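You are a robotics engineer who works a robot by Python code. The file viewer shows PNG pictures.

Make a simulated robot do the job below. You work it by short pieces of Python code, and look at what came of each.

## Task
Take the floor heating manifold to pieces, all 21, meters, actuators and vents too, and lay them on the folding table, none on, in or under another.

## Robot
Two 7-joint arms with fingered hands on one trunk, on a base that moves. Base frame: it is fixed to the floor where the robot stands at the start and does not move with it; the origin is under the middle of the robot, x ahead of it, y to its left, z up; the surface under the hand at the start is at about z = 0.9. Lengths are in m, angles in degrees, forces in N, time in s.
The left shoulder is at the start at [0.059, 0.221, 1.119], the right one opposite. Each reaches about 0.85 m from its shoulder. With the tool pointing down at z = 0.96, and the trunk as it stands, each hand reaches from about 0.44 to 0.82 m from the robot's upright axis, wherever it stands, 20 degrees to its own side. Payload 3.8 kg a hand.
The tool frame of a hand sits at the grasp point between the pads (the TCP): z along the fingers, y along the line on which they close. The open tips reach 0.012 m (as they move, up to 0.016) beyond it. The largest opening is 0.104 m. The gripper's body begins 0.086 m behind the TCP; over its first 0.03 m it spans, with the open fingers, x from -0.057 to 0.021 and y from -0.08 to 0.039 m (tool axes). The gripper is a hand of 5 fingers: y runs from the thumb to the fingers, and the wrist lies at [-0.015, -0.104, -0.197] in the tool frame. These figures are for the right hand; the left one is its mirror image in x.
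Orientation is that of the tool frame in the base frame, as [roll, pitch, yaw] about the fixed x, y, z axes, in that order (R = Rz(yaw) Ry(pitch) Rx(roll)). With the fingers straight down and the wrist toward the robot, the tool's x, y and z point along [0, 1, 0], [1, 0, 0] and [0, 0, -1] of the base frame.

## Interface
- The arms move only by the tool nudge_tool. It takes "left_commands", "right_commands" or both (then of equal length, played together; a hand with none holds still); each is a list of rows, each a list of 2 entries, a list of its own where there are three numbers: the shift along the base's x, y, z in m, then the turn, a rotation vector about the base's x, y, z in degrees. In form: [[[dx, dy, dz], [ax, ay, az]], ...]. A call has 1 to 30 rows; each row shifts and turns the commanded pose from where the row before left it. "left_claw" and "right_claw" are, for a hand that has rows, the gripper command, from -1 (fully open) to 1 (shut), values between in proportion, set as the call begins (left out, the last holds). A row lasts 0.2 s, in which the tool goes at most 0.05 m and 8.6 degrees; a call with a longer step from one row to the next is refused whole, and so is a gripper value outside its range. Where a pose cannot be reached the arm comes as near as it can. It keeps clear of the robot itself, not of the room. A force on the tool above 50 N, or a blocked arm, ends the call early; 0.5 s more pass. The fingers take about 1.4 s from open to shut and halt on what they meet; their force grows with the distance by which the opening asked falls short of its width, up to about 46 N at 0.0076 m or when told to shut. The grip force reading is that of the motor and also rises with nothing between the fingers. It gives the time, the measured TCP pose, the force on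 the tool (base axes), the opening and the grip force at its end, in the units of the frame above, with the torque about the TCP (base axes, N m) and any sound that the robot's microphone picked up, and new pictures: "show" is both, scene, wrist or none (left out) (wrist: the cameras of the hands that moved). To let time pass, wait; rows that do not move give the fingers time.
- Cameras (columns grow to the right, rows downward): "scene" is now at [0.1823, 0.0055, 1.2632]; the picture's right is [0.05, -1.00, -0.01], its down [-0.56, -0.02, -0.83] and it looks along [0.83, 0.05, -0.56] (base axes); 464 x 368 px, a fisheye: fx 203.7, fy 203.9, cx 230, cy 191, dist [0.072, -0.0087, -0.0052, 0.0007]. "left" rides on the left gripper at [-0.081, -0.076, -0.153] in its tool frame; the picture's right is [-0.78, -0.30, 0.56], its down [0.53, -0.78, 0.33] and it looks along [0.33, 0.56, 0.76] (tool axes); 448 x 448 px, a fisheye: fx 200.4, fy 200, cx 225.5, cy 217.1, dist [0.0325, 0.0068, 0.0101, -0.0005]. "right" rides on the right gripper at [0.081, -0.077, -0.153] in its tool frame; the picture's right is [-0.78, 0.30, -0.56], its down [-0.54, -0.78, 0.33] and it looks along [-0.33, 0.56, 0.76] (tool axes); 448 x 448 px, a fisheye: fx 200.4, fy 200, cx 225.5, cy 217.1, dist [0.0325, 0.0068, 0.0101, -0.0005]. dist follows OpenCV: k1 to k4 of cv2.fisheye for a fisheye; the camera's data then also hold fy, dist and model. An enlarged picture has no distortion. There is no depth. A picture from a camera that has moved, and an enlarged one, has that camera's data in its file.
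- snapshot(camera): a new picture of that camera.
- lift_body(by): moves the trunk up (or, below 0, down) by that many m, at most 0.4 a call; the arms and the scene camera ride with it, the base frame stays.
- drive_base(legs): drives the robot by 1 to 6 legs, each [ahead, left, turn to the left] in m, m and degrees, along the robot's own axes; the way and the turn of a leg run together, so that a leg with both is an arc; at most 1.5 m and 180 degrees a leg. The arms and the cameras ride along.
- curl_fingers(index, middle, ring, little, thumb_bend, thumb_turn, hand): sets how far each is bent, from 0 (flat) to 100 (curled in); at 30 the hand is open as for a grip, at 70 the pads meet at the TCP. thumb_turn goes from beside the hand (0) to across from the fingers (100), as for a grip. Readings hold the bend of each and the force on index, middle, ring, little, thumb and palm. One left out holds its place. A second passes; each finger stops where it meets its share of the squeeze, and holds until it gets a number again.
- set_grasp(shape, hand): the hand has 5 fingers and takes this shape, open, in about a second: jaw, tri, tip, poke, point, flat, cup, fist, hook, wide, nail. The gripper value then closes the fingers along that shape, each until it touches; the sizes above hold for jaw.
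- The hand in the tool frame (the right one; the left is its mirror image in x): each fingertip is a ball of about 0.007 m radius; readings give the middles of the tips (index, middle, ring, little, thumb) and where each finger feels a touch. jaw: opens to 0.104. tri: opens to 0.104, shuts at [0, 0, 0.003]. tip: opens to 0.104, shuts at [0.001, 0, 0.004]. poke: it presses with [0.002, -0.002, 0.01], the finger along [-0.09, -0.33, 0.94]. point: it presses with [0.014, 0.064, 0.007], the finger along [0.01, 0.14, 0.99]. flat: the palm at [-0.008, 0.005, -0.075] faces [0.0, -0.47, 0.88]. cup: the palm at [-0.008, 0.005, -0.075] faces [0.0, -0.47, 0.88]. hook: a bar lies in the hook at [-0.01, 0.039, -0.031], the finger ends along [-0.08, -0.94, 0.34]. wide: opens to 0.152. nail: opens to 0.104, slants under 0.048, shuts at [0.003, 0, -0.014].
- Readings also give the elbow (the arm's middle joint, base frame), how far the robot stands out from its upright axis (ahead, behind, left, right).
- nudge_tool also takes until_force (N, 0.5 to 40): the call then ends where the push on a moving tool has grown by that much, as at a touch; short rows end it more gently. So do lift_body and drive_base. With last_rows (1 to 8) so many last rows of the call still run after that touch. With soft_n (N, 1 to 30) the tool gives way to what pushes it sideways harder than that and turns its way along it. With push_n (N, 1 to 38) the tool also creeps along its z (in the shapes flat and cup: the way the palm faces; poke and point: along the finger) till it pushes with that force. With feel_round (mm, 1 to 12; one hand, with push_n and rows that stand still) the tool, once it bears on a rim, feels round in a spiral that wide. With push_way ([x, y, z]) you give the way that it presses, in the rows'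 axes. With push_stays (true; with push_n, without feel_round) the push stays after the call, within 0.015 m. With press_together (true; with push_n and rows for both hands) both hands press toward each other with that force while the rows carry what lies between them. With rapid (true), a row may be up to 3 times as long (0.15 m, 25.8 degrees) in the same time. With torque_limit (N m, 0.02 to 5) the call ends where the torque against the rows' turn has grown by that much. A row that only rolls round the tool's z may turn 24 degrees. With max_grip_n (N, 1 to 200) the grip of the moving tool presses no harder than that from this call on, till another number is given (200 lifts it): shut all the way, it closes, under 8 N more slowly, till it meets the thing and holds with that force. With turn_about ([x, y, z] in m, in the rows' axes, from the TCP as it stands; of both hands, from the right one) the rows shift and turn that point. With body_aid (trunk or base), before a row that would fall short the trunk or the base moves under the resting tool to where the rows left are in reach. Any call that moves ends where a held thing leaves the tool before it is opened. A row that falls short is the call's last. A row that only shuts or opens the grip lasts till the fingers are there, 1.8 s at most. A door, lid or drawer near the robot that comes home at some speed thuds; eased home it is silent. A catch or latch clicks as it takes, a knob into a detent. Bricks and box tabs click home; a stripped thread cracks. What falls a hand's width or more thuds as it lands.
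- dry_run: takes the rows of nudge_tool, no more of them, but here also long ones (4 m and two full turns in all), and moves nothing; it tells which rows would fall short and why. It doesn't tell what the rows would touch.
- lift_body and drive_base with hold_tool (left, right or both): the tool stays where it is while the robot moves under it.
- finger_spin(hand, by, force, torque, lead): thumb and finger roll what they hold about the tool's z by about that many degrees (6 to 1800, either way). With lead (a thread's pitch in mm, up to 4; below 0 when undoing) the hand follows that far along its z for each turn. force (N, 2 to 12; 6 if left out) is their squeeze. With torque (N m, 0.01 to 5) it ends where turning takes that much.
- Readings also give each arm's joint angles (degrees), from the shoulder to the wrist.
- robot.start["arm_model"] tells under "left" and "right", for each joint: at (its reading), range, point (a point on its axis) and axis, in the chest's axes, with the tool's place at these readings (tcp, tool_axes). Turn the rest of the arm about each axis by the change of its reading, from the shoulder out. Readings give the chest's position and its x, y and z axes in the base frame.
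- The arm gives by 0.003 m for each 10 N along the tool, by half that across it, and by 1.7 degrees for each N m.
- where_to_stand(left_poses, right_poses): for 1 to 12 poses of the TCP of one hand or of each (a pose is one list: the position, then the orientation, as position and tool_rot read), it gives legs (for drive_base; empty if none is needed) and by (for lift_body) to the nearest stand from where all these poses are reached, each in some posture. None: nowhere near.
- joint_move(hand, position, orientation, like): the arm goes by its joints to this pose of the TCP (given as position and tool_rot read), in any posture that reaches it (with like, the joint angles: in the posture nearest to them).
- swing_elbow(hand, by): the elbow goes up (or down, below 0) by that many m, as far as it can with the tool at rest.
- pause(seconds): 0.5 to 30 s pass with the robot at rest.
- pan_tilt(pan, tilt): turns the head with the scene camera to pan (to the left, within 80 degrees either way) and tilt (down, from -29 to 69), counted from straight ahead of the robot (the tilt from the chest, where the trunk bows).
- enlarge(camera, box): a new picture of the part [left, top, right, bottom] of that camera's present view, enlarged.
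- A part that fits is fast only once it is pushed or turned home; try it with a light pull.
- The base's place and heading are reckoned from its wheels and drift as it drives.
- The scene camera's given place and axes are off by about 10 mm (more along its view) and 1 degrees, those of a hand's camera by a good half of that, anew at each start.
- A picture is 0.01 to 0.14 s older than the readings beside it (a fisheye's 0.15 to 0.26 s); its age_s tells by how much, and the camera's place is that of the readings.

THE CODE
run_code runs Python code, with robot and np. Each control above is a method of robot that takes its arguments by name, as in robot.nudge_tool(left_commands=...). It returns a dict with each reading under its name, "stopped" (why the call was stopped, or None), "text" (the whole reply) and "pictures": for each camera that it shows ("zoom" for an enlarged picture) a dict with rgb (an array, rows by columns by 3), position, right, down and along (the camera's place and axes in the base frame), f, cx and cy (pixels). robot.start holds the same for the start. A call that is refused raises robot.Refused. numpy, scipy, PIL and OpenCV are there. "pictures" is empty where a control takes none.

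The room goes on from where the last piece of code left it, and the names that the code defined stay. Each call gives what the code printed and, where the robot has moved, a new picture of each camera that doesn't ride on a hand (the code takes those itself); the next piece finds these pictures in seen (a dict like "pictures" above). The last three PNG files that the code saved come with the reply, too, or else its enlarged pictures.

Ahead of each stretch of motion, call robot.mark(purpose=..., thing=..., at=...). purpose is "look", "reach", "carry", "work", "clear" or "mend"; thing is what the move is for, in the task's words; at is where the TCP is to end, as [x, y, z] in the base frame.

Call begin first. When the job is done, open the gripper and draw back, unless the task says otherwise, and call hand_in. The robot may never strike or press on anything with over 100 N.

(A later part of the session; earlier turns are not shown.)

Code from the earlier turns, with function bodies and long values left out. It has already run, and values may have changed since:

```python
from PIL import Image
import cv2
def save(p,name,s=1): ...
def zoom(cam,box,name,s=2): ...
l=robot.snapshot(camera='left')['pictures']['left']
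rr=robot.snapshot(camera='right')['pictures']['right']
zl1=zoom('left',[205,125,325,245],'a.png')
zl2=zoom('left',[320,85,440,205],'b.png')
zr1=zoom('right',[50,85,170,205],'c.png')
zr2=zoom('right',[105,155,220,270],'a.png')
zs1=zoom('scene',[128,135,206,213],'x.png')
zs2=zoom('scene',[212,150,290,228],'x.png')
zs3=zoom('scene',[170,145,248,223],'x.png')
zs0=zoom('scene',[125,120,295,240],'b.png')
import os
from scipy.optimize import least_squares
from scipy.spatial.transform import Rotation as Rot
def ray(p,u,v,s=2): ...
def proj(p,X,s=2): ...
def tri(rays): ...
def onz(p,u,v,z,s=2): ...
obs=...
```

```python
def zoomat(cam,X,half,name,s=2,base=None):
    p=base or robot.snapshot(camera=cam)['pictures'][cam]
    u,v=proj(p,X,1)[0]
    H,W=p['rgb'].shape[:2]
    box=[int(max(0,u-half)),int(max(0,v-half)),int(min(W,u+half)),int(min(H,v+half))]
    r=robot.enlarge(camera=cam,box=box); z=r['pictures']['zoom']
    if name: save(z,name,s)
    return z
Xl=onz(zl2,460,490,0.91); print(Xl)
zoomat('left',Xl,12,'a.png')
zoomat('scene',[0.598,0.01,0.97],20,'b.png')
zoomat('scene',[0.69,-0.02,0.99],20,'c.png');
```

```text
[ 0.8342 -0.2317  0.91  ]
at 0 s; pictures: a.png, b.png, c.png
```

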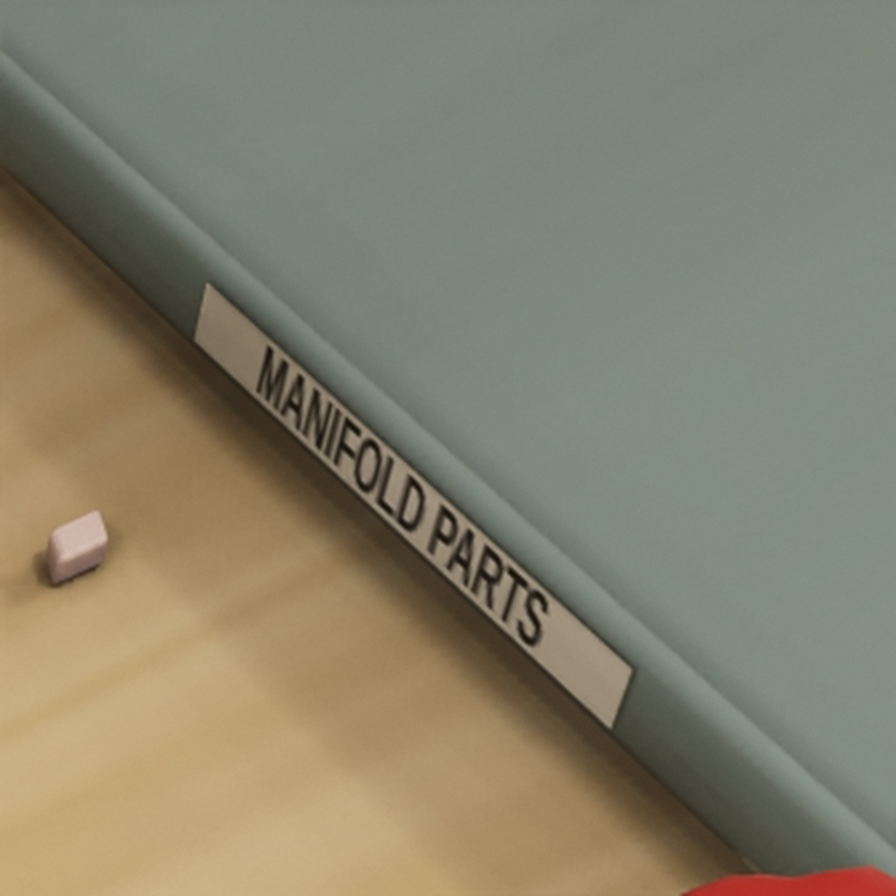

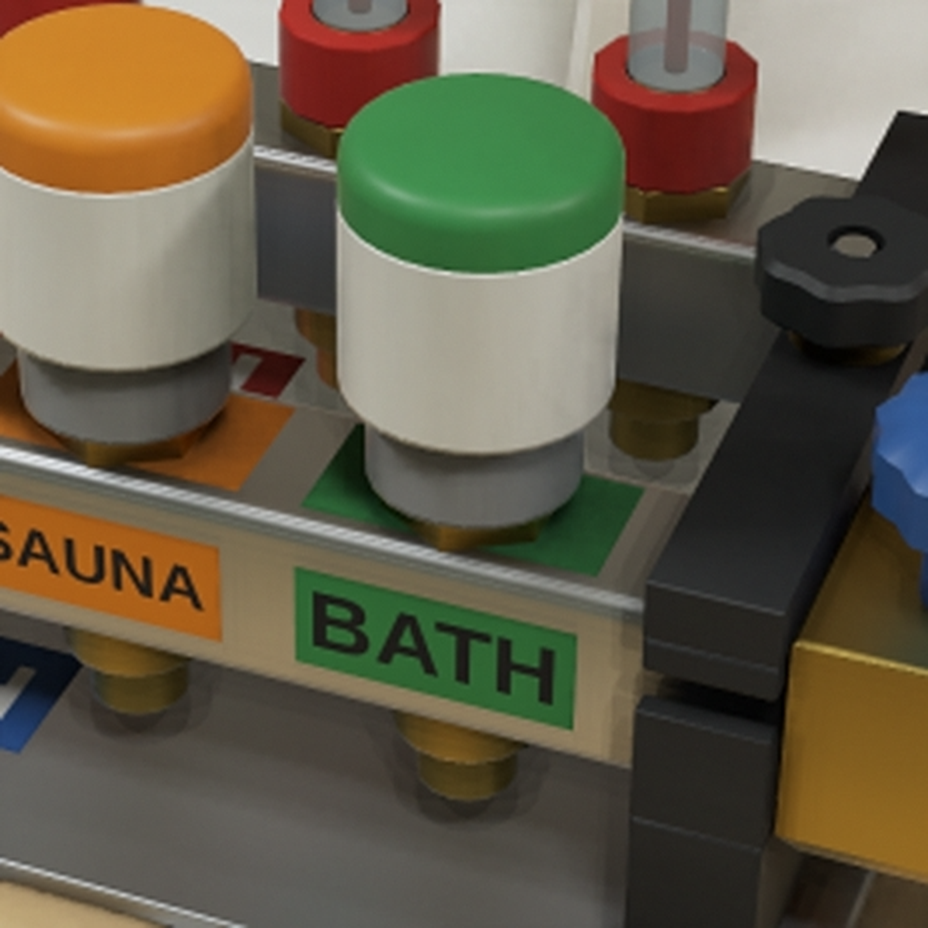

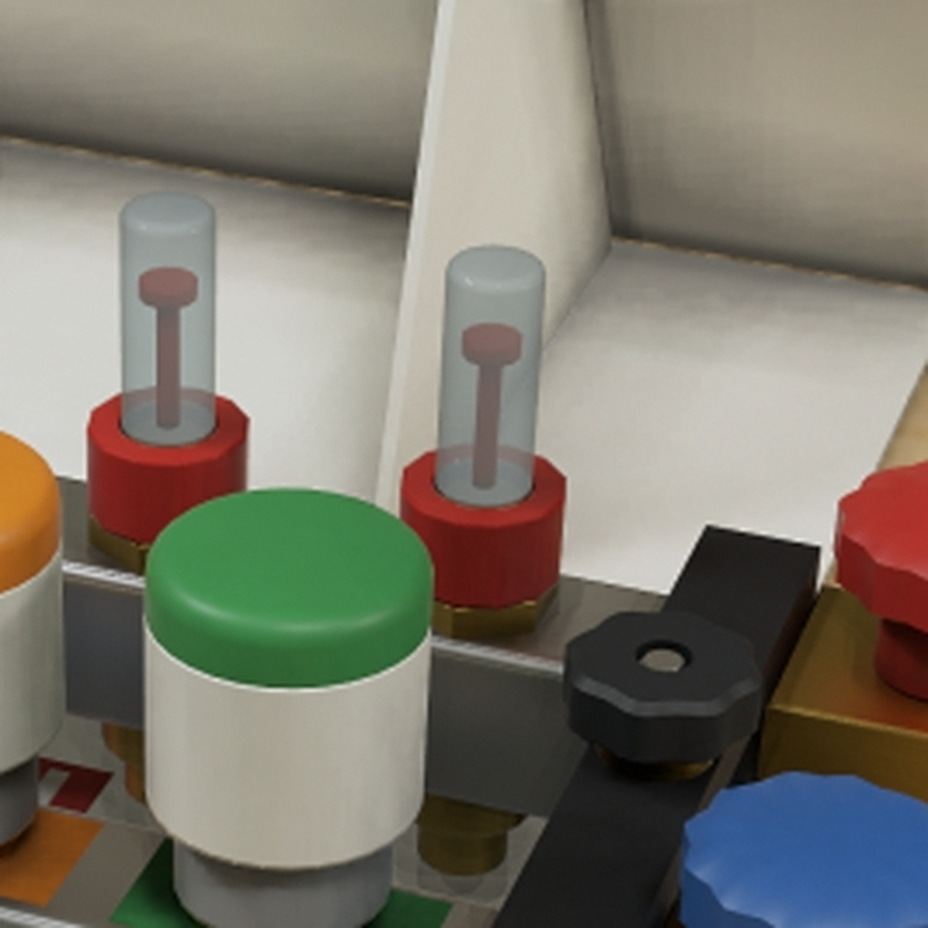

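```python
from PIL import ImageDraw
st=robot.start
def Rof(r,h): return Rot.from_euler('xyz',r[h+'_tool_rot'],degrees=True).as_matrix()
def tips(r,h): return np.array(r[h+'_position'])+np.array(r[h+'_fingertips'])@Rof(r,h).T
def overlay(p,X,name=None,s=2,rad=None,lab=None,col=(255,0,255)):
    im=Image.fromarray(p['rgb']); im=im.resize((int(im.width*s),int(im.height*s)),Image.LANCZOS); d=ImageDraw.Draw(im)
    for i,(x,(u,v)) in enumerate(zip(np.atleast_2d(X),proj(p,X,s))):
        d.line([u-4,v,u+4,v],fill=col); d.line([u,v-4,u,v+4],fill=col)
        if rad:
            rr_=rad*p['f']*s/((x-p['position'])@p['along']); d.ellipse([u-rr_,v-rr_,u+rr_,v+rr_],outline=col)
        if lab: d.text((u+5,v+5),str(lab[i]),fill=col)
    if name: im.save(name)
    return im
tl=tips(st,'left'); tr=tips(st,'right')
def grid(ims,name,n=2):
    w=max(i.width for i in ims);h=max(i.height for i in ims)
    G=Image.new('RGB',(w*n,h*((len(ims)+n-1)//n)))
    for k,i in enumerate(ims): G.paste(i,((k%n)*w,(k//n)*h))
    G.save(name)
tz={}
for key,cam,X in [('lI','left',tl[0]),('lT','left',tl[4]),('rI','right',tr[0]),('rT','right',tr[4]),('slI','scene',tl[0]),('slT','scene',tl[4]),('srI','scene',tr[0]),('srT','scene',tr[4])]:
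    tz[key]=zoomat(cam,X,22,None)
grid([overlay(tz['lI'],tl,s=1,rad=.007),overlay(tz['lT'],tl,s=1,rad=.007),overlay(tz['rI'],tr,s=1,rad=.007),overlay(tz['rT'],tr,s=1,rad=.007)],'a.png')
grid([overlay(tz['slI'],tl,s=1,rad=.007),overlay(tz['slT'],tl,s=1,rad=.007),overlay(tz['srI'],tr,s=1,rad=.007),overlay(tz['srT'],tr,s=1,rad=.007)],'b.png')
```

```text
at 0 s; pictures: a.png, b.png
```

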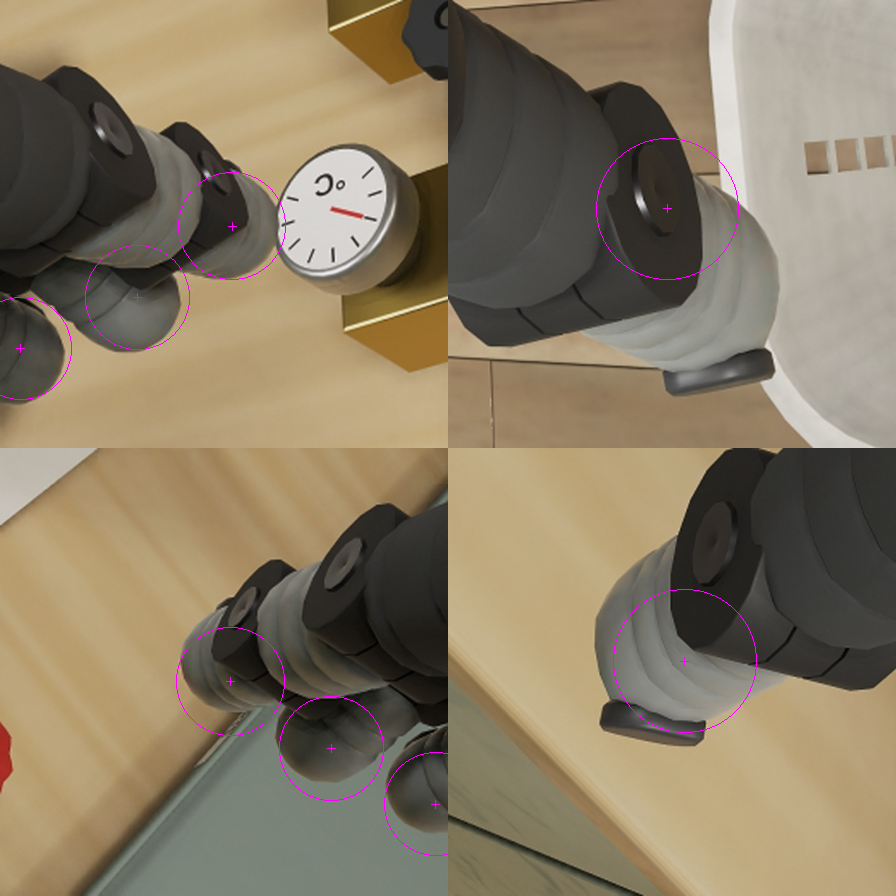

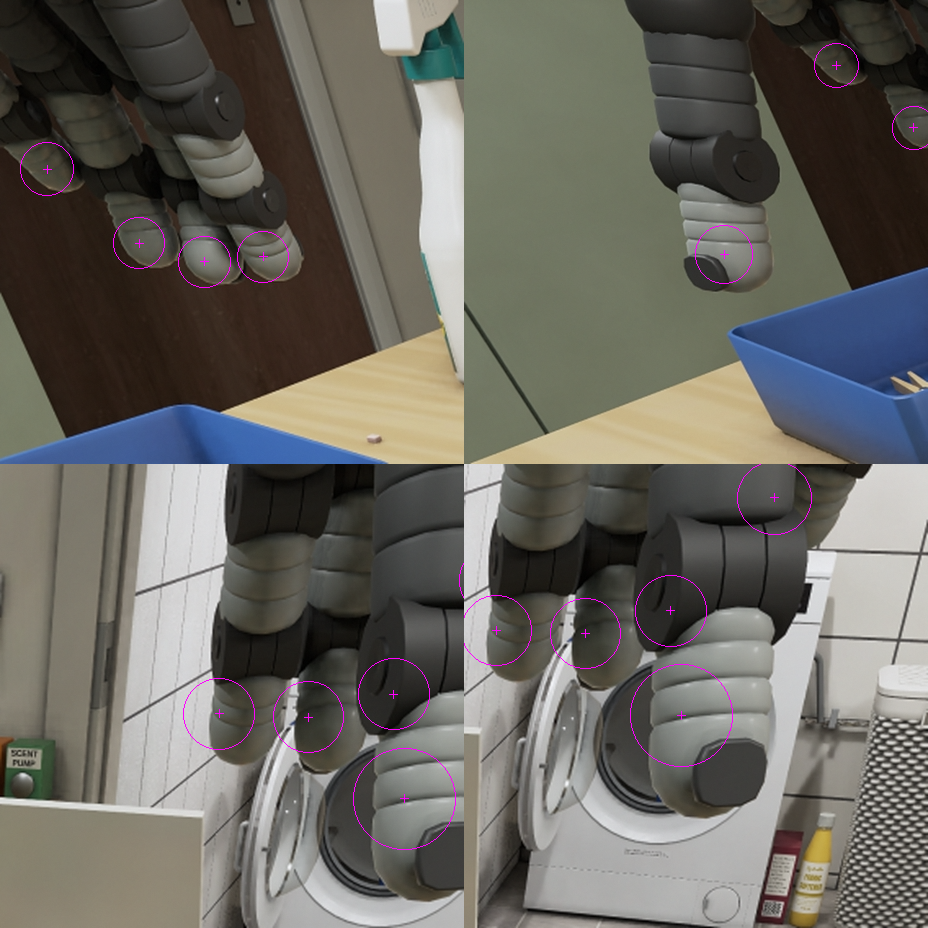

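```python
CAL={'s':np.zeros(6),'l':np.zeros(6),'r':np.zeros(6)}
def corr(p,c,e=None):
    e=CAL[c] if e is None else e
    A=np.stack([p['right'],p['down'],p['along']],1)
    B=A@Rot.from_rotvec(e[3:]).as_matrix()
    q=dict(p); q['position']=np.array(p['position'])+A@e[:3]; q['right'],q['down'],q['along']=B.T
    return q
known=[('l',tz['lI'],229,229,tl[0],1.0),('l',tz['lI'],133,303,tl[1],1.0),('l',tz['lI'],17,355,tl[2],1.0),('l',tz['lT'],250,295,tl[4],1.5),
('r',tz['rI'],232,217,tr[0],1.),('r',tz['rI'],328,285,tr[1],1.),('r',tz['rI'],436,335,tr[2],1.),('r',tz['rT'],226,205,tr[4],1.5),
('s',tz['slI'],275,256,tl[0],1.),('s',tz['slI'],212,260,tl[1],1.),('s',tz['slI'],149,243,tl[2],1.),('s',tz['slT'],273,260,tl[4],1.5),
('s',tz['srI'],244,268,tr[0],1.),('s',tz['srI'],330,275,tr[1],1.),('s',tz['srT'],247,292,tr[4],1.5)]
names=[k for k in obs if sum(u is not None for c,p,u,w in obs[k])>1]
X0={k:tri([ray(p,u,w) for c,p,u,w in obs[k] if u is not None])[0] for k in names}
groups=[['thN','thF'],['ventN','ventF'],['knobL','knobR'],['purple','yellow','orange','green'],['blue','red'],['m1','m2','m3','m4'],['plNL','plNR'],['goldNR','goldFR']]
def perp(o,d,X):
    return np.cross(X-o,d)
def resid(x):
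    E={c:x[6*i:6*i+6] for i,c in enumerate('slr')}; P=dict(zip(names,x[18:].reshape(-1,3))); R=[]
    for c in 'slr':
        k=1 if c=='s' else .6
        R+=list(E[c][:3]/(0.007*k))+list(E[c][3:]/np.radians(0.7*k))
    for k in names:
        for c,p,u,w in obs[k]:
            if u is None: continue
            R+=list(perp(*ray(corr(p,c,E[c]),u,w),P[k])/0.0006)
    for c,p,u,w,X,sg in known: R+=list(perp(*ray(corr(p,c,E[c]),u,w,1),X)/(0.0012*sg))
    for g in groups:
        z=np.array([P[k][2] for k in g]); R+=list((z-z.mean())/0.0005)
    return np.array(R)
s_=least_squares(resid,np.r_[np.zeros(18),np.concatenate([X0[k] for k in names])],x_scale=0.01,loss='soft_l1')
for i,c in enumerate('slr'): CAL[c]=s_.x[6*i:6*i+6]; print(c,CAL[c][:3]*1000,np.degrees(CAL[c][3:]))
P=dict(zip(names,s_.x[18:].reshape(-1,3)))
print(s_.cost)
for c,p,u,w,X,sg in known: print(c,round(1000*np.linalg.norm(perp(*ray(corr(p,c),u,w,1),X)),1),end='; ')
d=(P['thN']+P['thF']-P['blue']-P['red']); d[2]=0; U=d/np.linalg.norm(d); N=np.array([U[1],-U[0],0]); print(U,N,np.degrees(np.arctan2(N[1],N[0])))
for k in names: print(k,P[k],'n,u',round(P[k]@N,4),round(P[k]@U,4),tri([ray(corr(p,c),u,w) for c,p,u,w in obs[k] if u is not None])[1])
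```

```text
s [-4.746  -6.7599 -1.2187] [-0.6971  0.1929 -0.2549]
l [-1.9635 -0.4945  8.1703] [0.0863 0.5155 0.3255]
r [-0.2904  2.5672  1.7074] [ 0.1725  0.2147 -0.0422]
25.73716336493494
l 0.1; l 0.3; l 1.1; l 2.9; r 0.6; r 0.2; r 1.1; r 0.5; s 0.6; s 1.1; s 0.4; s 0.6; s 0.8; s 1.2; s 1.0; [0.3302 0.9439 0.    ] [ 0.9439 -0.3302  0.    ] -19.278227643003785
thN [0.702  0.3177 0.9982] n,u 0.5578 0.5317 [np.float64(1.2), np.float64(1.4), np.float64(0.1)]
thF [0.7935 0.286  0.9987] n,u 0.6545 0.5319 [np.float64(0.4), np.float64(0.4), np.float64(0.6)]
ventN [0.6729 0.2344 1.0241] n,u 0.5577 0.4435 [np.float64(0.3), np.float64(0.4), np.float64(0.2)]
ventF [0.7642 0.2033 1.0244] n,u 0.6542 0.4442 [np.float64(0.1), np.float64(0.2), np.float64(0.1)]
knobL [0.737  0.2685 0.9934] n,u 0.607 0.4968 [np.float64(0.3), np.float64(0.3), np.float64(0.3)]
knobR [ 0.6296 -0.0435  0.9935] n,u 0.6087 0.1668 [np.float64(0.8), np.float64(0.8), np.float64(0.1)]
purple [0.6497 0.1705 1.0296] n,u 0.557 0.3754 [np.float64(0.1), np.float64(0.3), np.float64(0.4)]
yellow [0.6315 0.1177 1.0297] n,u 0.5573 0.3196 [np.float64(0.1), np.float64(0.1), np.float64(0.0)]
orange [0.6136 0.0655 1.0296] n,u 0.5576 0.2644 [np.float64(0.3), np.float64(0.2), np.float64(0.1)]
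green [0.5951 0.0129 1.0296] n,u 0.5575 0.2087 [np.float64(0.5), np.float64(0.7), np.float64(0.2)]
blue [ 0.5703 -0.0601  1.0004] n,u 0.5581 0.1315 [np.float64(0.6), np.float64(1.1), np.float64(0.5)]
red [ 0.6611 -0.0913  1.0003] n,u 0.6542 0.1321 [np.float64(0.6), np.float64(0.6), np.float64(0.1)]
m1 [0.7423 0.1402 1.0299] n,u 0.6544 0.3774 [np.float64(0.4), np.float64(0.3), np.float64(0.2)]
m2 [0.7229 0.0869 1.03  ] n,u 0.6537 0.3207 [np.float64(0.4), np.float64(0.3), np.float64(0.3)]
m3 [0.7055 0.0344 1.0297] n,u 0.6546 0.2654 [np.float64(0.1), np.float64(0.2), np.float64(0.1)]
m4 [ 0.6874 -0.0185  1.0299] n,u 0.655 0.2095 [np.float64(0.4), np.float64(0.3), np.float64(0.5)]
plNL [0.6641 0.3147 0.9033] n,u 0.523 0.5163 [np.float64(0.2), np.float64(0.3), np.float64(0.1)]
plNR [ 0.5445 -0.0356  0.9034] n,u 0.5257 0.1462 [np.float64(0.4), np.float64(0.2), np.float64(0.3)]
bdNR [ 0.9288 -0.1396  0.909 ] n,u 0.9228 0.1749 [np.float64(0.2), np.float64(0.2)]
goldNL [0.6897 0.3391 0.9694] n,u 0.5391 0.5478 [np.float64(0.3), np.float64(0.3), np.float64(0.4)]
goldNR [ 0.5478 -0.0756  0.9701] n,u 0.5421 0.1095 [np.float64(0.6), np.float64(0.6), np.float64(0.1)]
goldFR [ 0.639  -0.1072  0.97  ] n,u 0.6386 0.1098 [np.float64(0.2), np.float64(0.7), np.float64(0.6)]
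at 0 s; pictures: none, as the robot has not moved
```

```python
def T(n,u,z): return N*n+U*u+np.array([0,0,z])
def ortho(p,z,n0,n1,u0,u1,ppm=800,step=0.1):
    ns=n1-(np.arange(int((n1-n0)*ppm))+.5)/ppm; us=u1-(np.arange(int((u1-u0)*ppm))+.5)/ppm
    nn,uu=np.meshgrid(ns,us,indexing='ij'); X=nn[...,None]*N+uu[...,None]*U+np.array([0,0,z])
    uv=proj(p,X.reshape(-1,3),1).reshape(*nn.shape,2).astype(np.float32)
    uv[((X-p['position'])@p['along'])<(0.0 if p.get('model')!='fisheye' else -0.05)]=-1
    im=Image.fromarray(cv2.remap(p['rgb'],uv[...,0],uv[...,1],cv2.INTER_CUBIC)); d=ImageDraw.Draw(im)
    for n in np.arange(np.ceil(n0/step)*step,n1,step):
        y=(n1-n)*ppm; d.line([0,y,im.width,y],fill=(0,255,255),width=1); d.text((2,y),'%.2f'%n,fill=(255,0,0))
    for u in np.arange(np.ceil(u0/step)*step,u1,step):
        x=(u1-u)*ppm; d.line([x,0,x,im.height],fill=(0,255,255),width=1); d.text((x+2,2),'%.2f'%u,fill=(255,0,0))
    return im
S0=robot.snapshot(camera='scene')['pictures']['scene']
grid([ortho(corr(S0,'s'),0.9,0.35,1.3,-0.9,1.1),ortho(corr(rr,'r'),0.9,0.35,1.3,-0.9,1.1)],'a.png',1)
ortho(corr(l,'l'),0.9,0.35,1.3,-0.9,1.1).save('b.png')
grid([ortho(corr(rr,'r'),0.0,-0.5,0.9,-0.8,1.1,500),ortho(corr(l,'l'),0.0,-0.5,0.9,-0.8,1.1,500)],'c.png',1)
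```

```text
at 0 s; pictures: a.png, b.png, c.png
```

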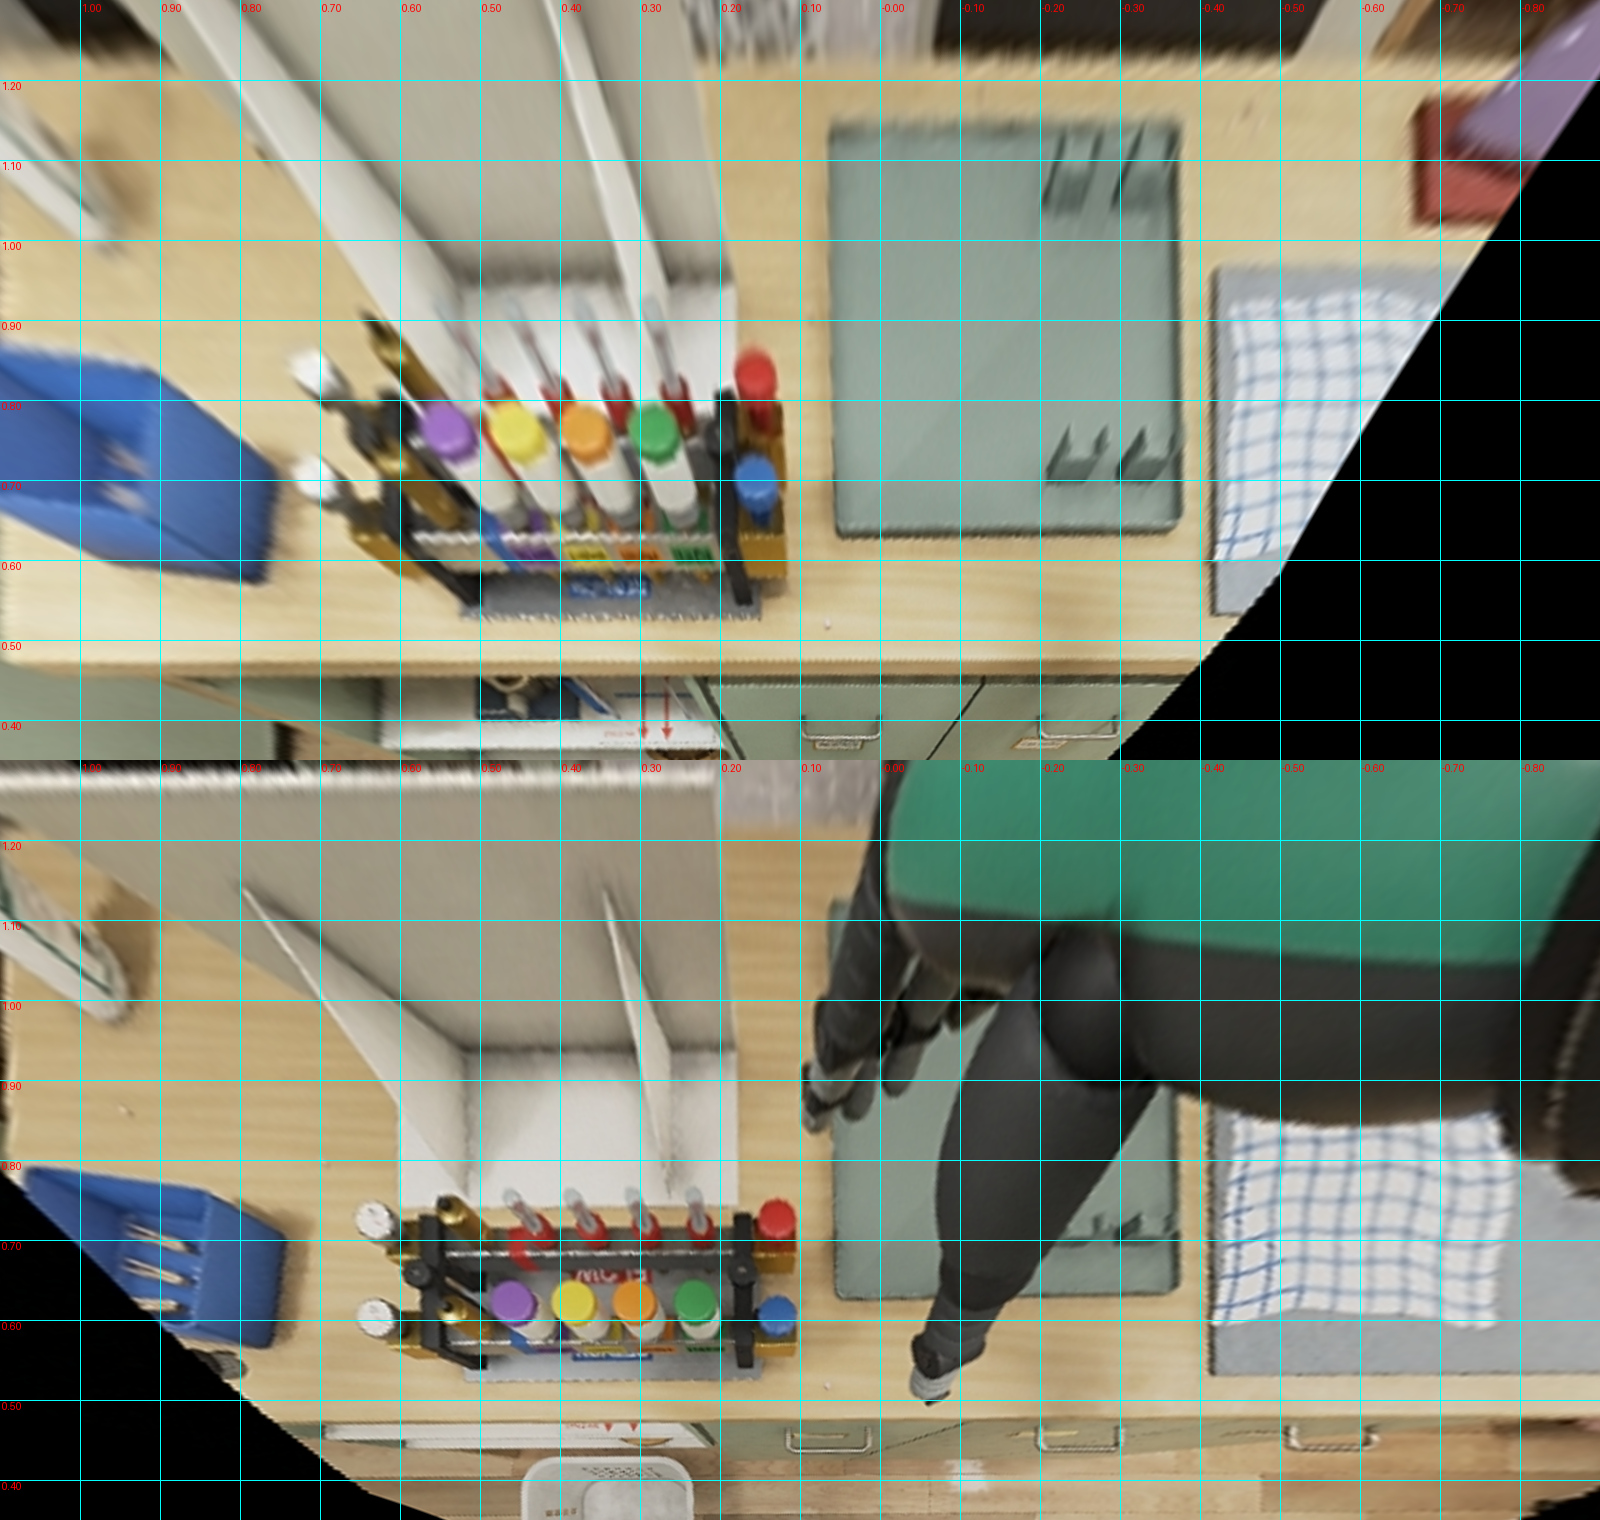

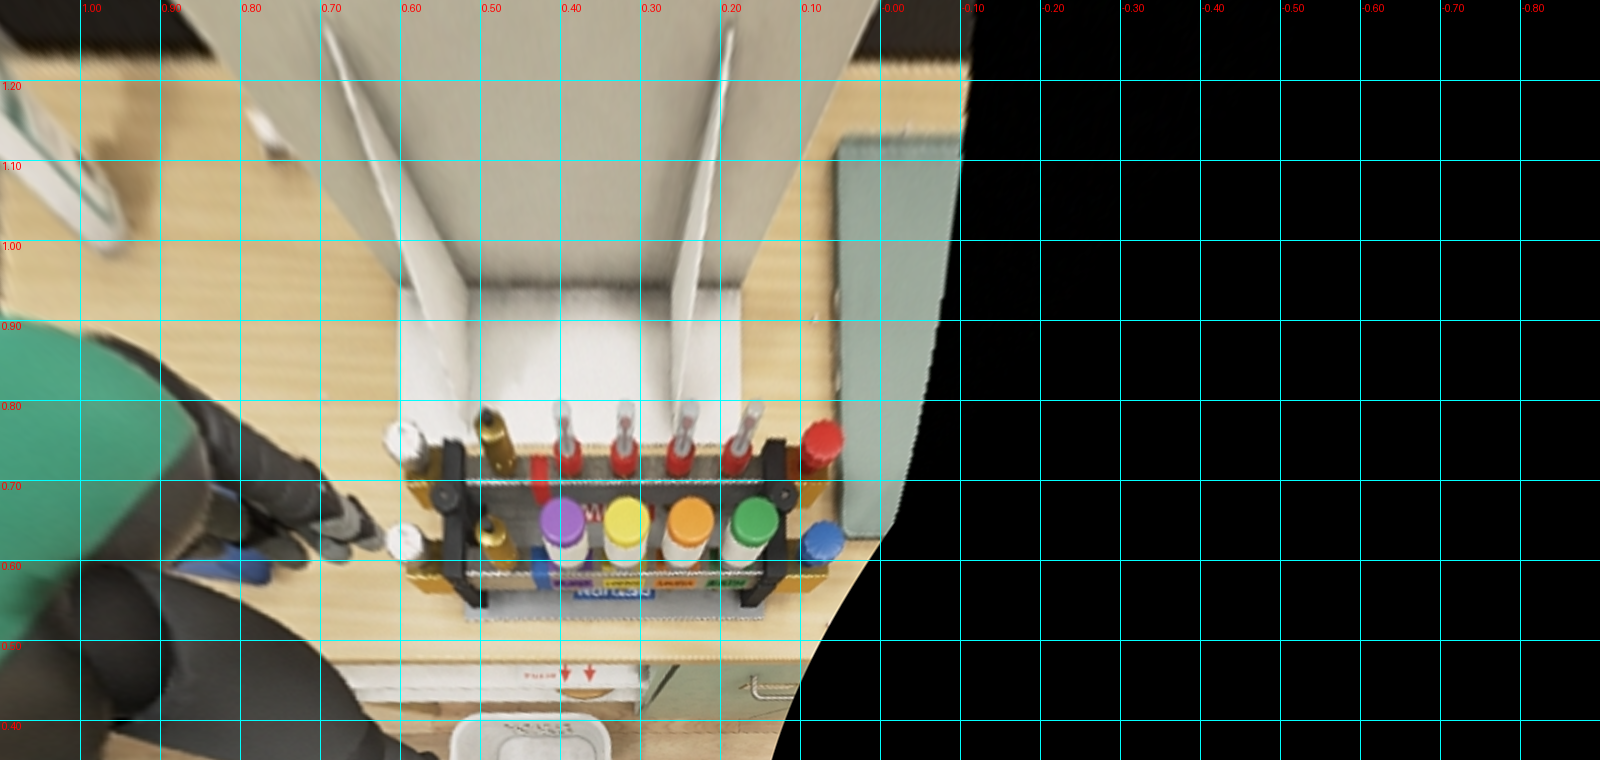

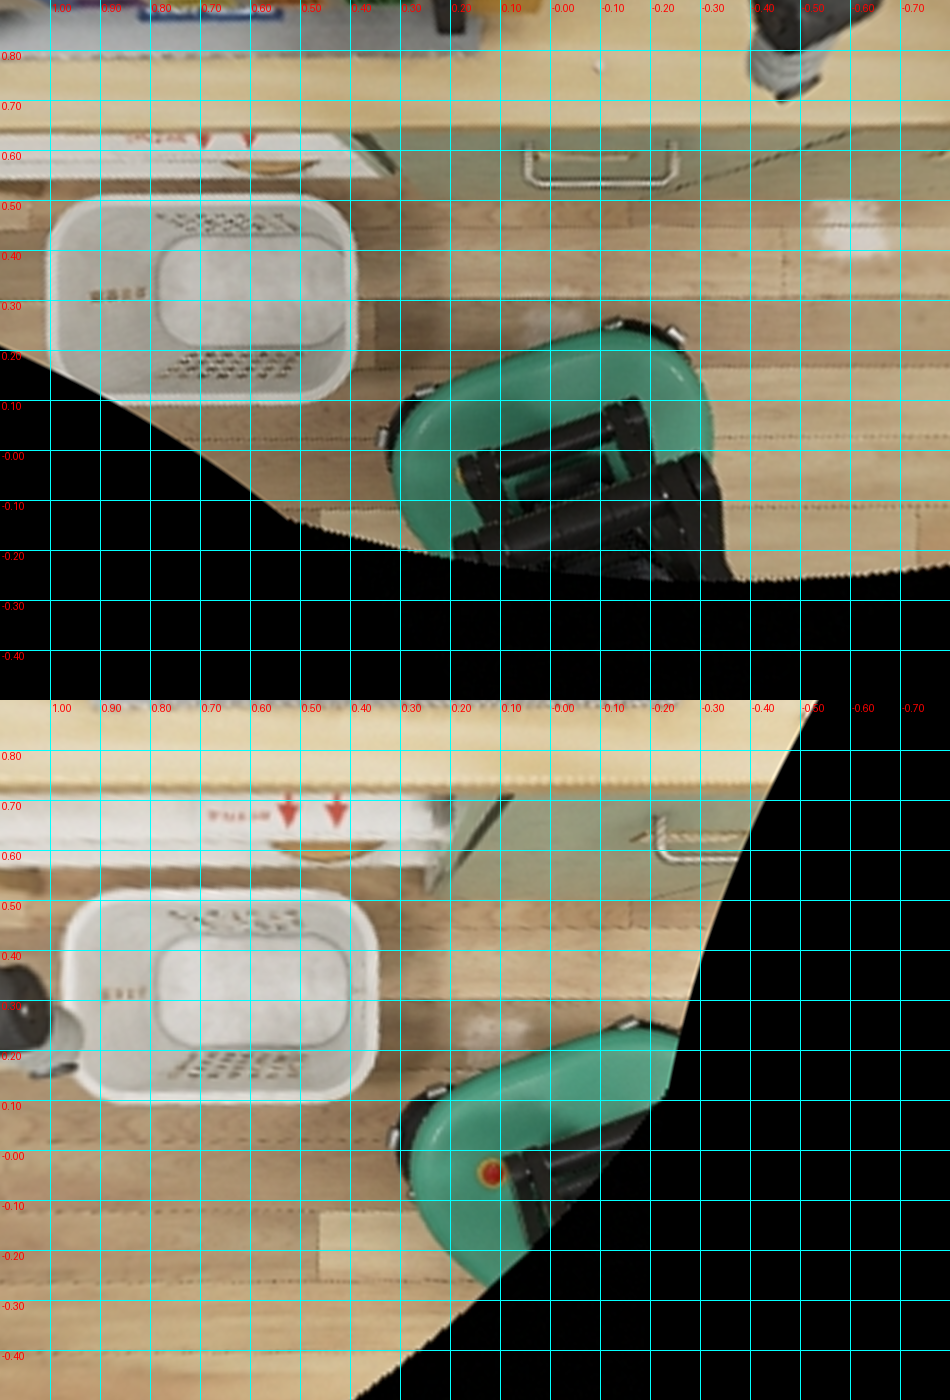

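```python
p0=np.array(st['left_position'])
for tgt in ([0.76,0.28,0.95],[0.80,0.28,0.95],[0.84,0.28,0.95],[0.88,0.28,0.95],[0.93,0.28,0.95],[0.80,0.28,1.06],[0.84,0.28,1.06]):
    r=robot.dry_run(left_commands=[[list(np.array(tgt)-p0),[0,0,0]]]); print(tgt,r['text'])
for tgt in ([0.84,0.28,0.95],[0.9,0.28,0.95],[1.0,0.28,0.95]):
    r=robot.where_to_stand(left_poses=[tgt+[180,0,90]]); print(r['text'])
```

```text
[0.76, 0.28, 0.95] every row is in reach
left fingertips at the last pose, as now bent (base frame): [[0.817, 0.274, 0.948], [0.818, 0.291, 0.947], [0.819, 0.308, 0.951], [0.816, 0.323, 0.97], [0.7, 0.28, 0.949]]
[0.8, 0.28, 0.95] left hand would fall short: row 1 (row 1: the arm is stretched; short by 0.022 m and 0.0 degrees; the last pose is in reach with the trunk moved by -0.1 m; with body_aid the robot looks for a place from which the rows are in reach)
left fingertips at the last pose, as now bent (base frame): [[0.857, 0.274, 0.948], [0.858, 0.291, 0.947], [0.859, 0.308, 0.951], [0.856, 0.323, 0.97], [0.74, 0.28, 0.949]]
[0.84, 0.28, 0.95] left hand would fall short: row 1 (row 1: the arm is stretched; short by 0.074 m and 0.0 degrees; no clear posture reaches the last pose from here; it does with the base 0.1 m ahead and 0.0 to the left and the trunk moved by -0.15; with body_aid the robot looks for a place from which the rows are in reach)
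left fingertips at the last pose, as now bent (base frame): [[0.897, 0.274, 0.948], [0.898, 0.291, 0.947], [0.899, 0.308, 0.951], [0.896, 0.323, 0.97], [0.78, 0.28, 0.949]]
[0.88, 0.28, 0.95] left hand would fall short: row 1 (row 1: the arm is stretched; short by 0.122 m and 0.0 degrees; no clear posture reaches the last pose from here; it does with the base 0.2 m ahead and 0.0 to the left; with body_aid the robot looks for a place from which the rows are in reach)
left fingertips at the last pose, as now bent (base frame): [[0.937, 0.274, 0.948], [0.938, 0.291, 0.947], [0.939, 0.308, 0.951], [0.936, 0.323, 0.97], [0.82, 0.28, 0.949]]
[0.93, 0.28, 0.95] left hand would fall short: row 1 (row 1: the arm is stretched; short by 0.179 m and 0.0 degrees; no clear posture reaches the last pose from here; it does with the base 0.2 m ahead and 0.0 to the left; with body_aid the robot looks for a place from which the rows are in reach)
left fingertips at the last pose, as now bent (base frame): [[0.987, 0.274, 0.948], [0.988, 0.291, 0.947], [0.989, 0.308, 0.951], [0.986, 0.323, 0.97], [0.87, 0.28, 0.949]]
[0.8, 0.28, 1.06] left hand would fall short: row 1 (row 1: the arm is stretched; short by 0.039 m and 0.0 degrees; no clear posture reaches the last pose from here; it does with the base 0.1 m ahead and 0.0 to the left; it does with the tool turned by [21.0, -21.0, 0.0] degrees about the base axes; with body_aid the robot looks for a place from which the rows are in reach)
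left fingertips at the last pose, as now bent (base frame): [[0.857, 0.274, 1.058], [0.858, 0.291, 1.057], [0.859, 0.308, 1.061], [0.856, 0.323, 1.08], [0.74, 0.28, 1.059]]
[0.84, 0.28, 1.06] left hand would fall short: row 1 (row 1: the arm is stretched; short by 0.084 m and 0.0 degrees; no clear posture reaches the last pose from here; it does with the base 0.2 m ahead and 0.0 to the left; with body_aid the robot looks for a place from which the rows are in reach)
left fingertips at the last pose, as now bent (base frame): [[0.897, 0.274, 1.058], [0.898, 0.291, 1.057], [0.899, 0.308, 1.061], [0.896, 0.323, 1.08], [0.78, 0.28, 1.059]]
legs: [[0.15, -0.075, 0.0], [0.0, 0.0, -15.0]]
by: 0.0
legs: [[0.15, -0.075, 0.0], [0.0, 0.0, -30.0]]
by: 0.0
legs: None
by: None
at 0 s; pictures: scene
```

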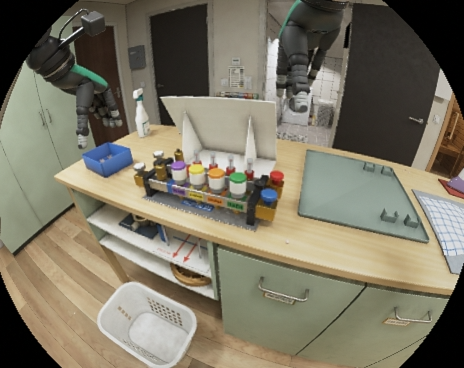

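```python
Xc=tri([ray(corr(zs0,'s'),825,57),ray(corr(zl2,'l'),379,173)]); print('card top right',Xc[0]@N,Xc[0]@U,Xc)
tg=T(0.11,-0.015,0)
robot.mark(purpose='reach',thing='floor heating manifold',at=[0.595,0.013,1.03])
r=robot.drive_base(legs=[[float(tg[0]),float(tg[1]),-19.2]]); print(r['text'])
r=robot.pan_tilt(pan=28,tilt=30); print(r['stopped'])
l=robot.snapshot(camera='left')['pictures']['left']; rr=robot.snapshot(camera='right')['pictures']['right']
Image.fromarray(np.hstack([l['rgb'],rr['rgb']])).resize((1792,896),Image.LANCZOS).save('c.png')
```

```text
card top right 0.7772467516480794 0.17566901097057833 (array([ 0.7917, -0.0908,  1.1669]), [np.float64(0.4), np.float64(0.4)])
t: 2.1
left_position: [0.6657, 0.0175, 1.1705]
left_tool_rot: [180.0, 0.0, 70.2]
left_ft_force: [0.3, -0.7, -0.3]
left_torque: [0.01, 0.03, -0.01]
left_gripper_width: 0.1039
left_finger_force: 0.2
left_shape: jaw
left_bend: [30.0, 30.0, 30.0, 30.0, 30.0, 97.0]
left_finger forces: [0.0, 0.1, 0.0, 0.1, 0.0, 0.0]
left_fingertips: [[-0.0068, 0.0578, 0.0029], [0.0109, 0.0588, 0.0045], [0.0283, 0.06, 0.0], [0.043, 0.0565, -0.0195], [-0.0004, -0.0585, 0.0021]]
left_joint angles: [90.9, 49.4, -32.3, 102.0, 64.6, -112.8, 32.7]
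left_elbow: [0.4834, 0.2495, 1.1144]
right_position: [0.5303, -0.2917, 1.2258]
right_tool_rot: [180.0, -0.1, 70.1]
right_ft_force: [0.8, -0.4, -0.5]
right_torque: [-0.01, 0.0, 0.02]
right_gripper_width: 0.1033
right_finger_force: 0.0
right_shape: jaw
right_bend: [30.0, 30.0, 30.0, 30.0, 30.0, 97.0]
right_finger forces: [0.0, 0.1, 0.1, 0.0, 0.0, 0.1]
right_fingertips: [[0.0064, 0.0576, 0.0033], [-0.0116, 0.0593, 0.0041], [-0.0274, 0.0587, 0.0001], [-0.0428, 0.0576, -0.019], [-0.0005, -0.0592, 0.0013]]
right_joint angles: [133.3, 31.2, -78.3, 93.2, -92.5, 100.0, -118.4]
right_elbow: [0.2307, -0.4896, 1.2685]
trunk travel left (down, up): [-0.2, 0.256]
robot x, y, heading: [0.0893, -0.0675, -19.7]
stands out: [0.592, 0.389, 0.513, 0.418]
chest position: [0.1077, -0.0737, 1.1261]
chest axes: [[0.9271, -0.3332, -0.1717], [0.3382, 0.9411, -0.0006], [0.1617, -0.0575, 0.9852]]
head pan, tilt: [2.9, 24.0]
None
at 3 s; pictures: scene, c.png
```

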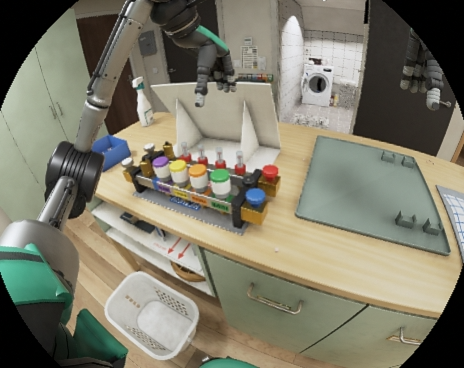

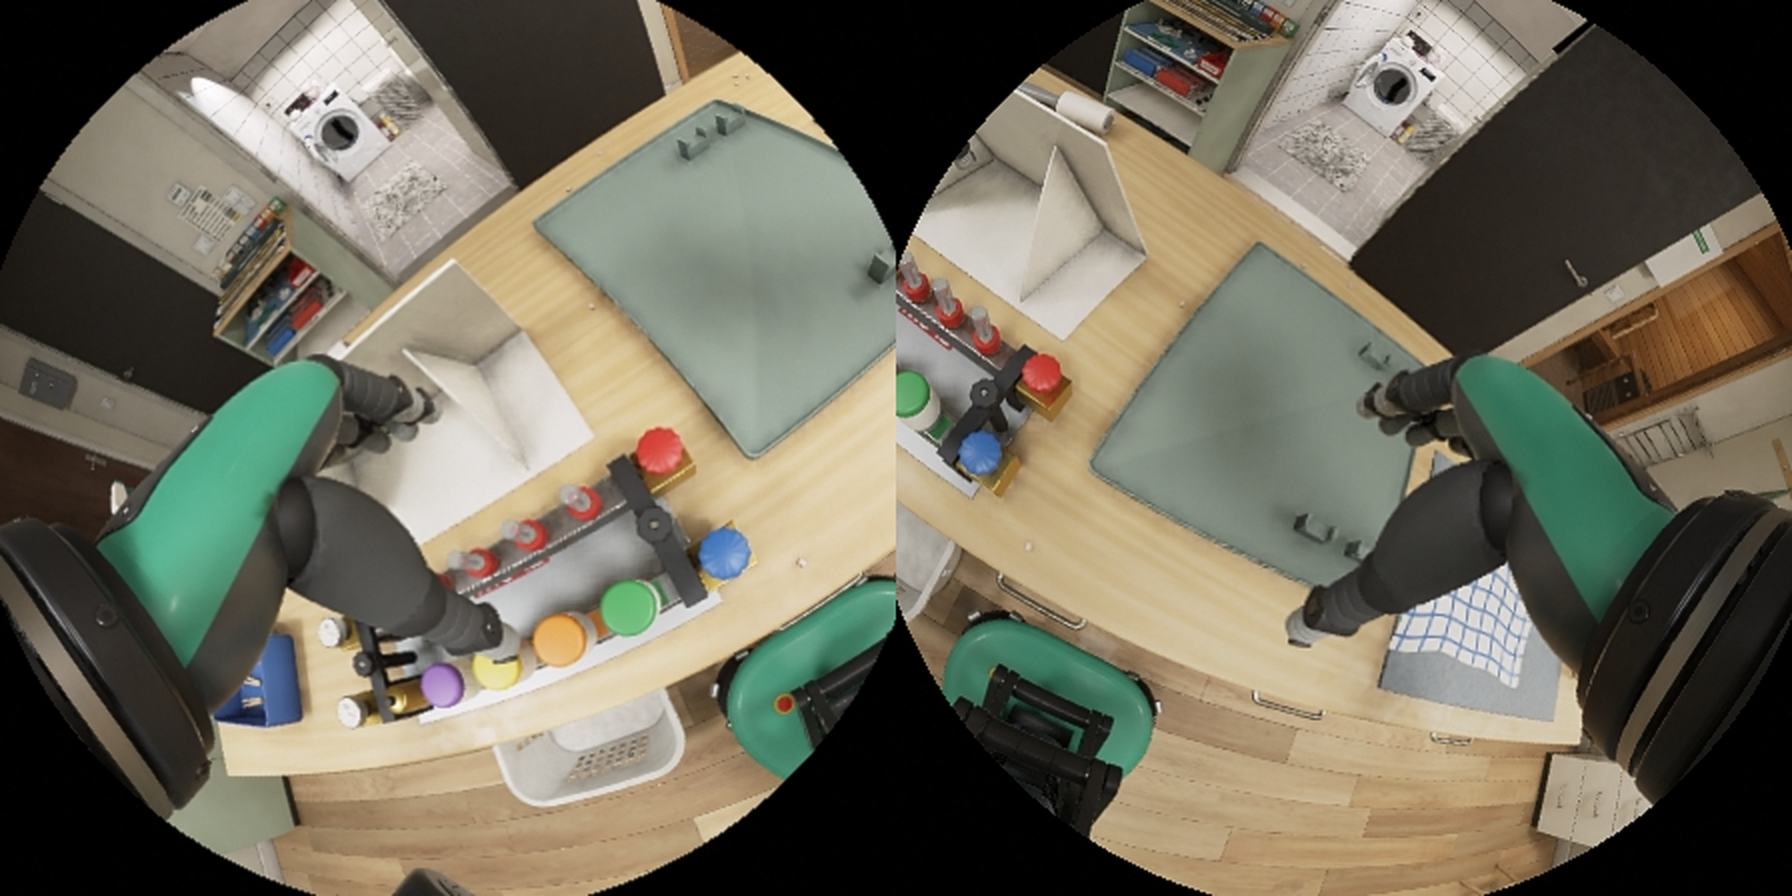

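```python
S1=robot.snapshot(camera='scene')['pictures']['scene']
PP=np.array([P[k] for k in names])
b_l1=zoomat('left',T(0.6,0.19,1.0),62,None,base=l)
b_l2=zoomat('left',T(0.6,0.47,1.0),42,None,base=l)
b_r1=zoomat('right',T(0.6,0.17,1.0),42,None,base=rr)
overlay(corr(b_l1,'l'),PP,'a.png',lab=names); overlay(corr(b_l2,'l'),PP,'b.png',lab=names); overlay(corr(b_r1,'r'),PP,'c.png',lab=names);
```

```text
at 3 s; pictures: a.png, b.png, c.png
```

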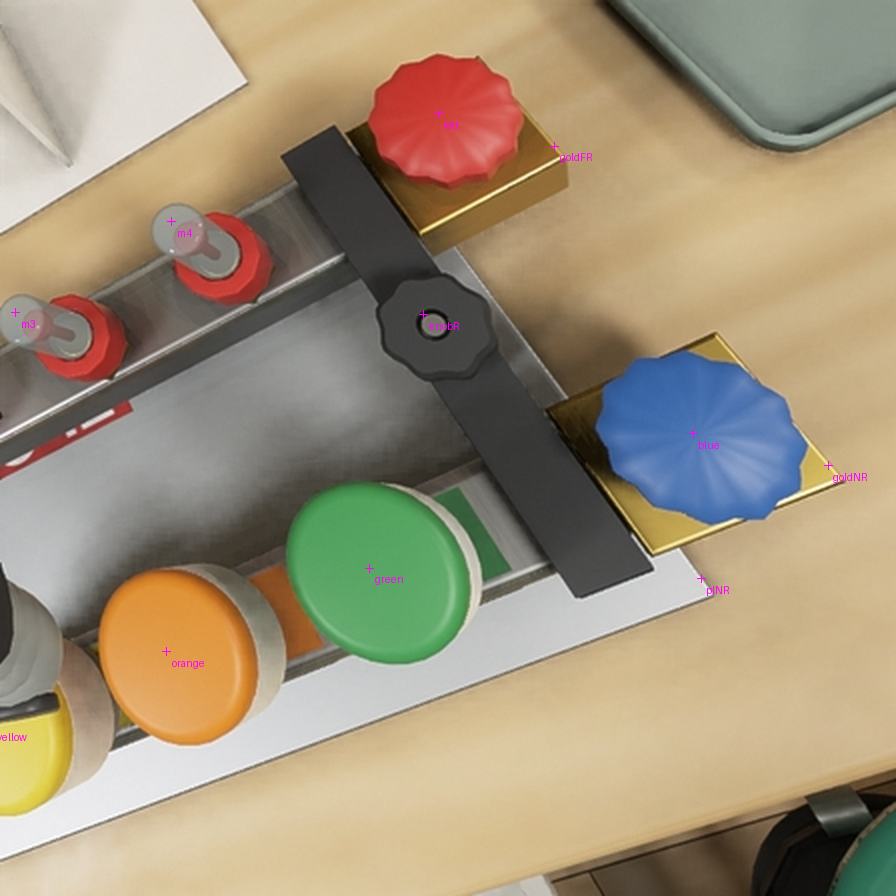

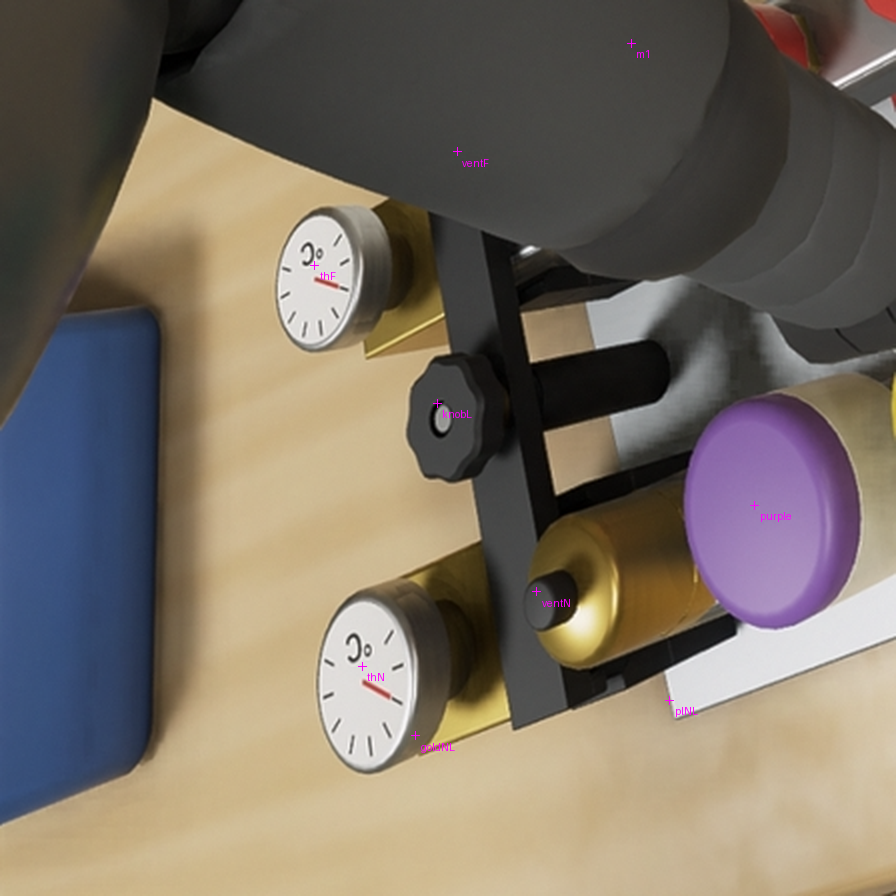

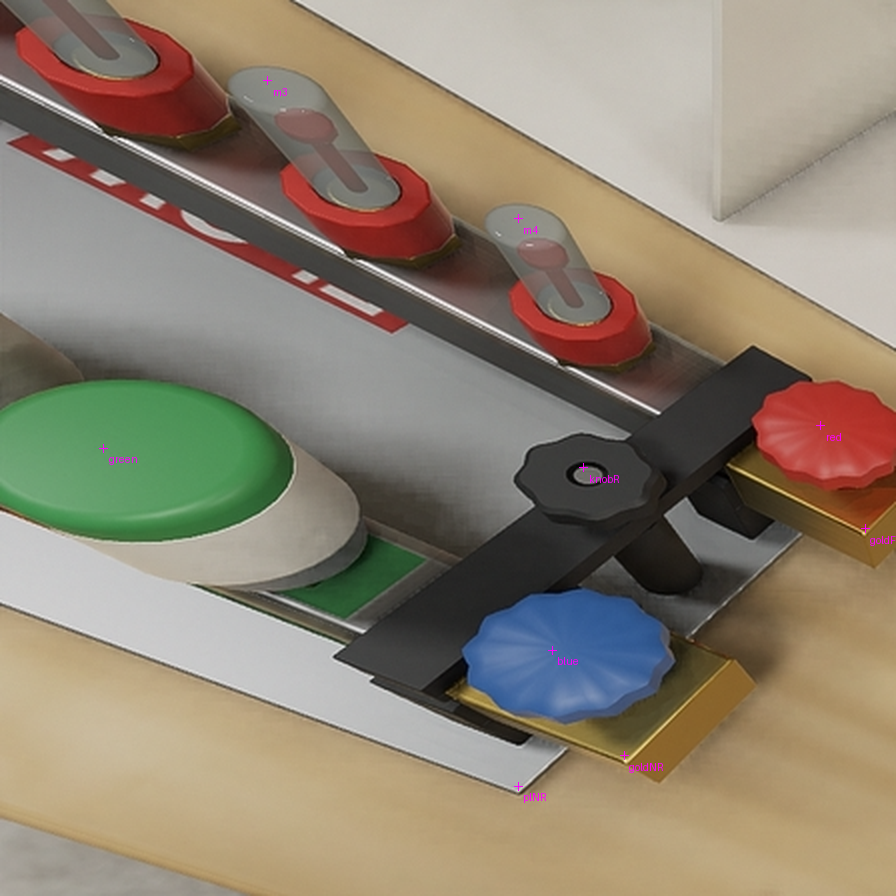

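```python
b_s1=zoomat('scene',T(0.6,0.2,0.98),42,None,base=S1)
b_s2=zoomat('scene',T(0.6,0.43,0.98),36,None,base=S1)
overlay(corr(b_s1,'s'),PP,'a.png',lab=names); overlay(corr(b_s2,'s'),PP,'b.png',lab=names);
```

```text
at 3 s; pictures: a.png, b.png
```

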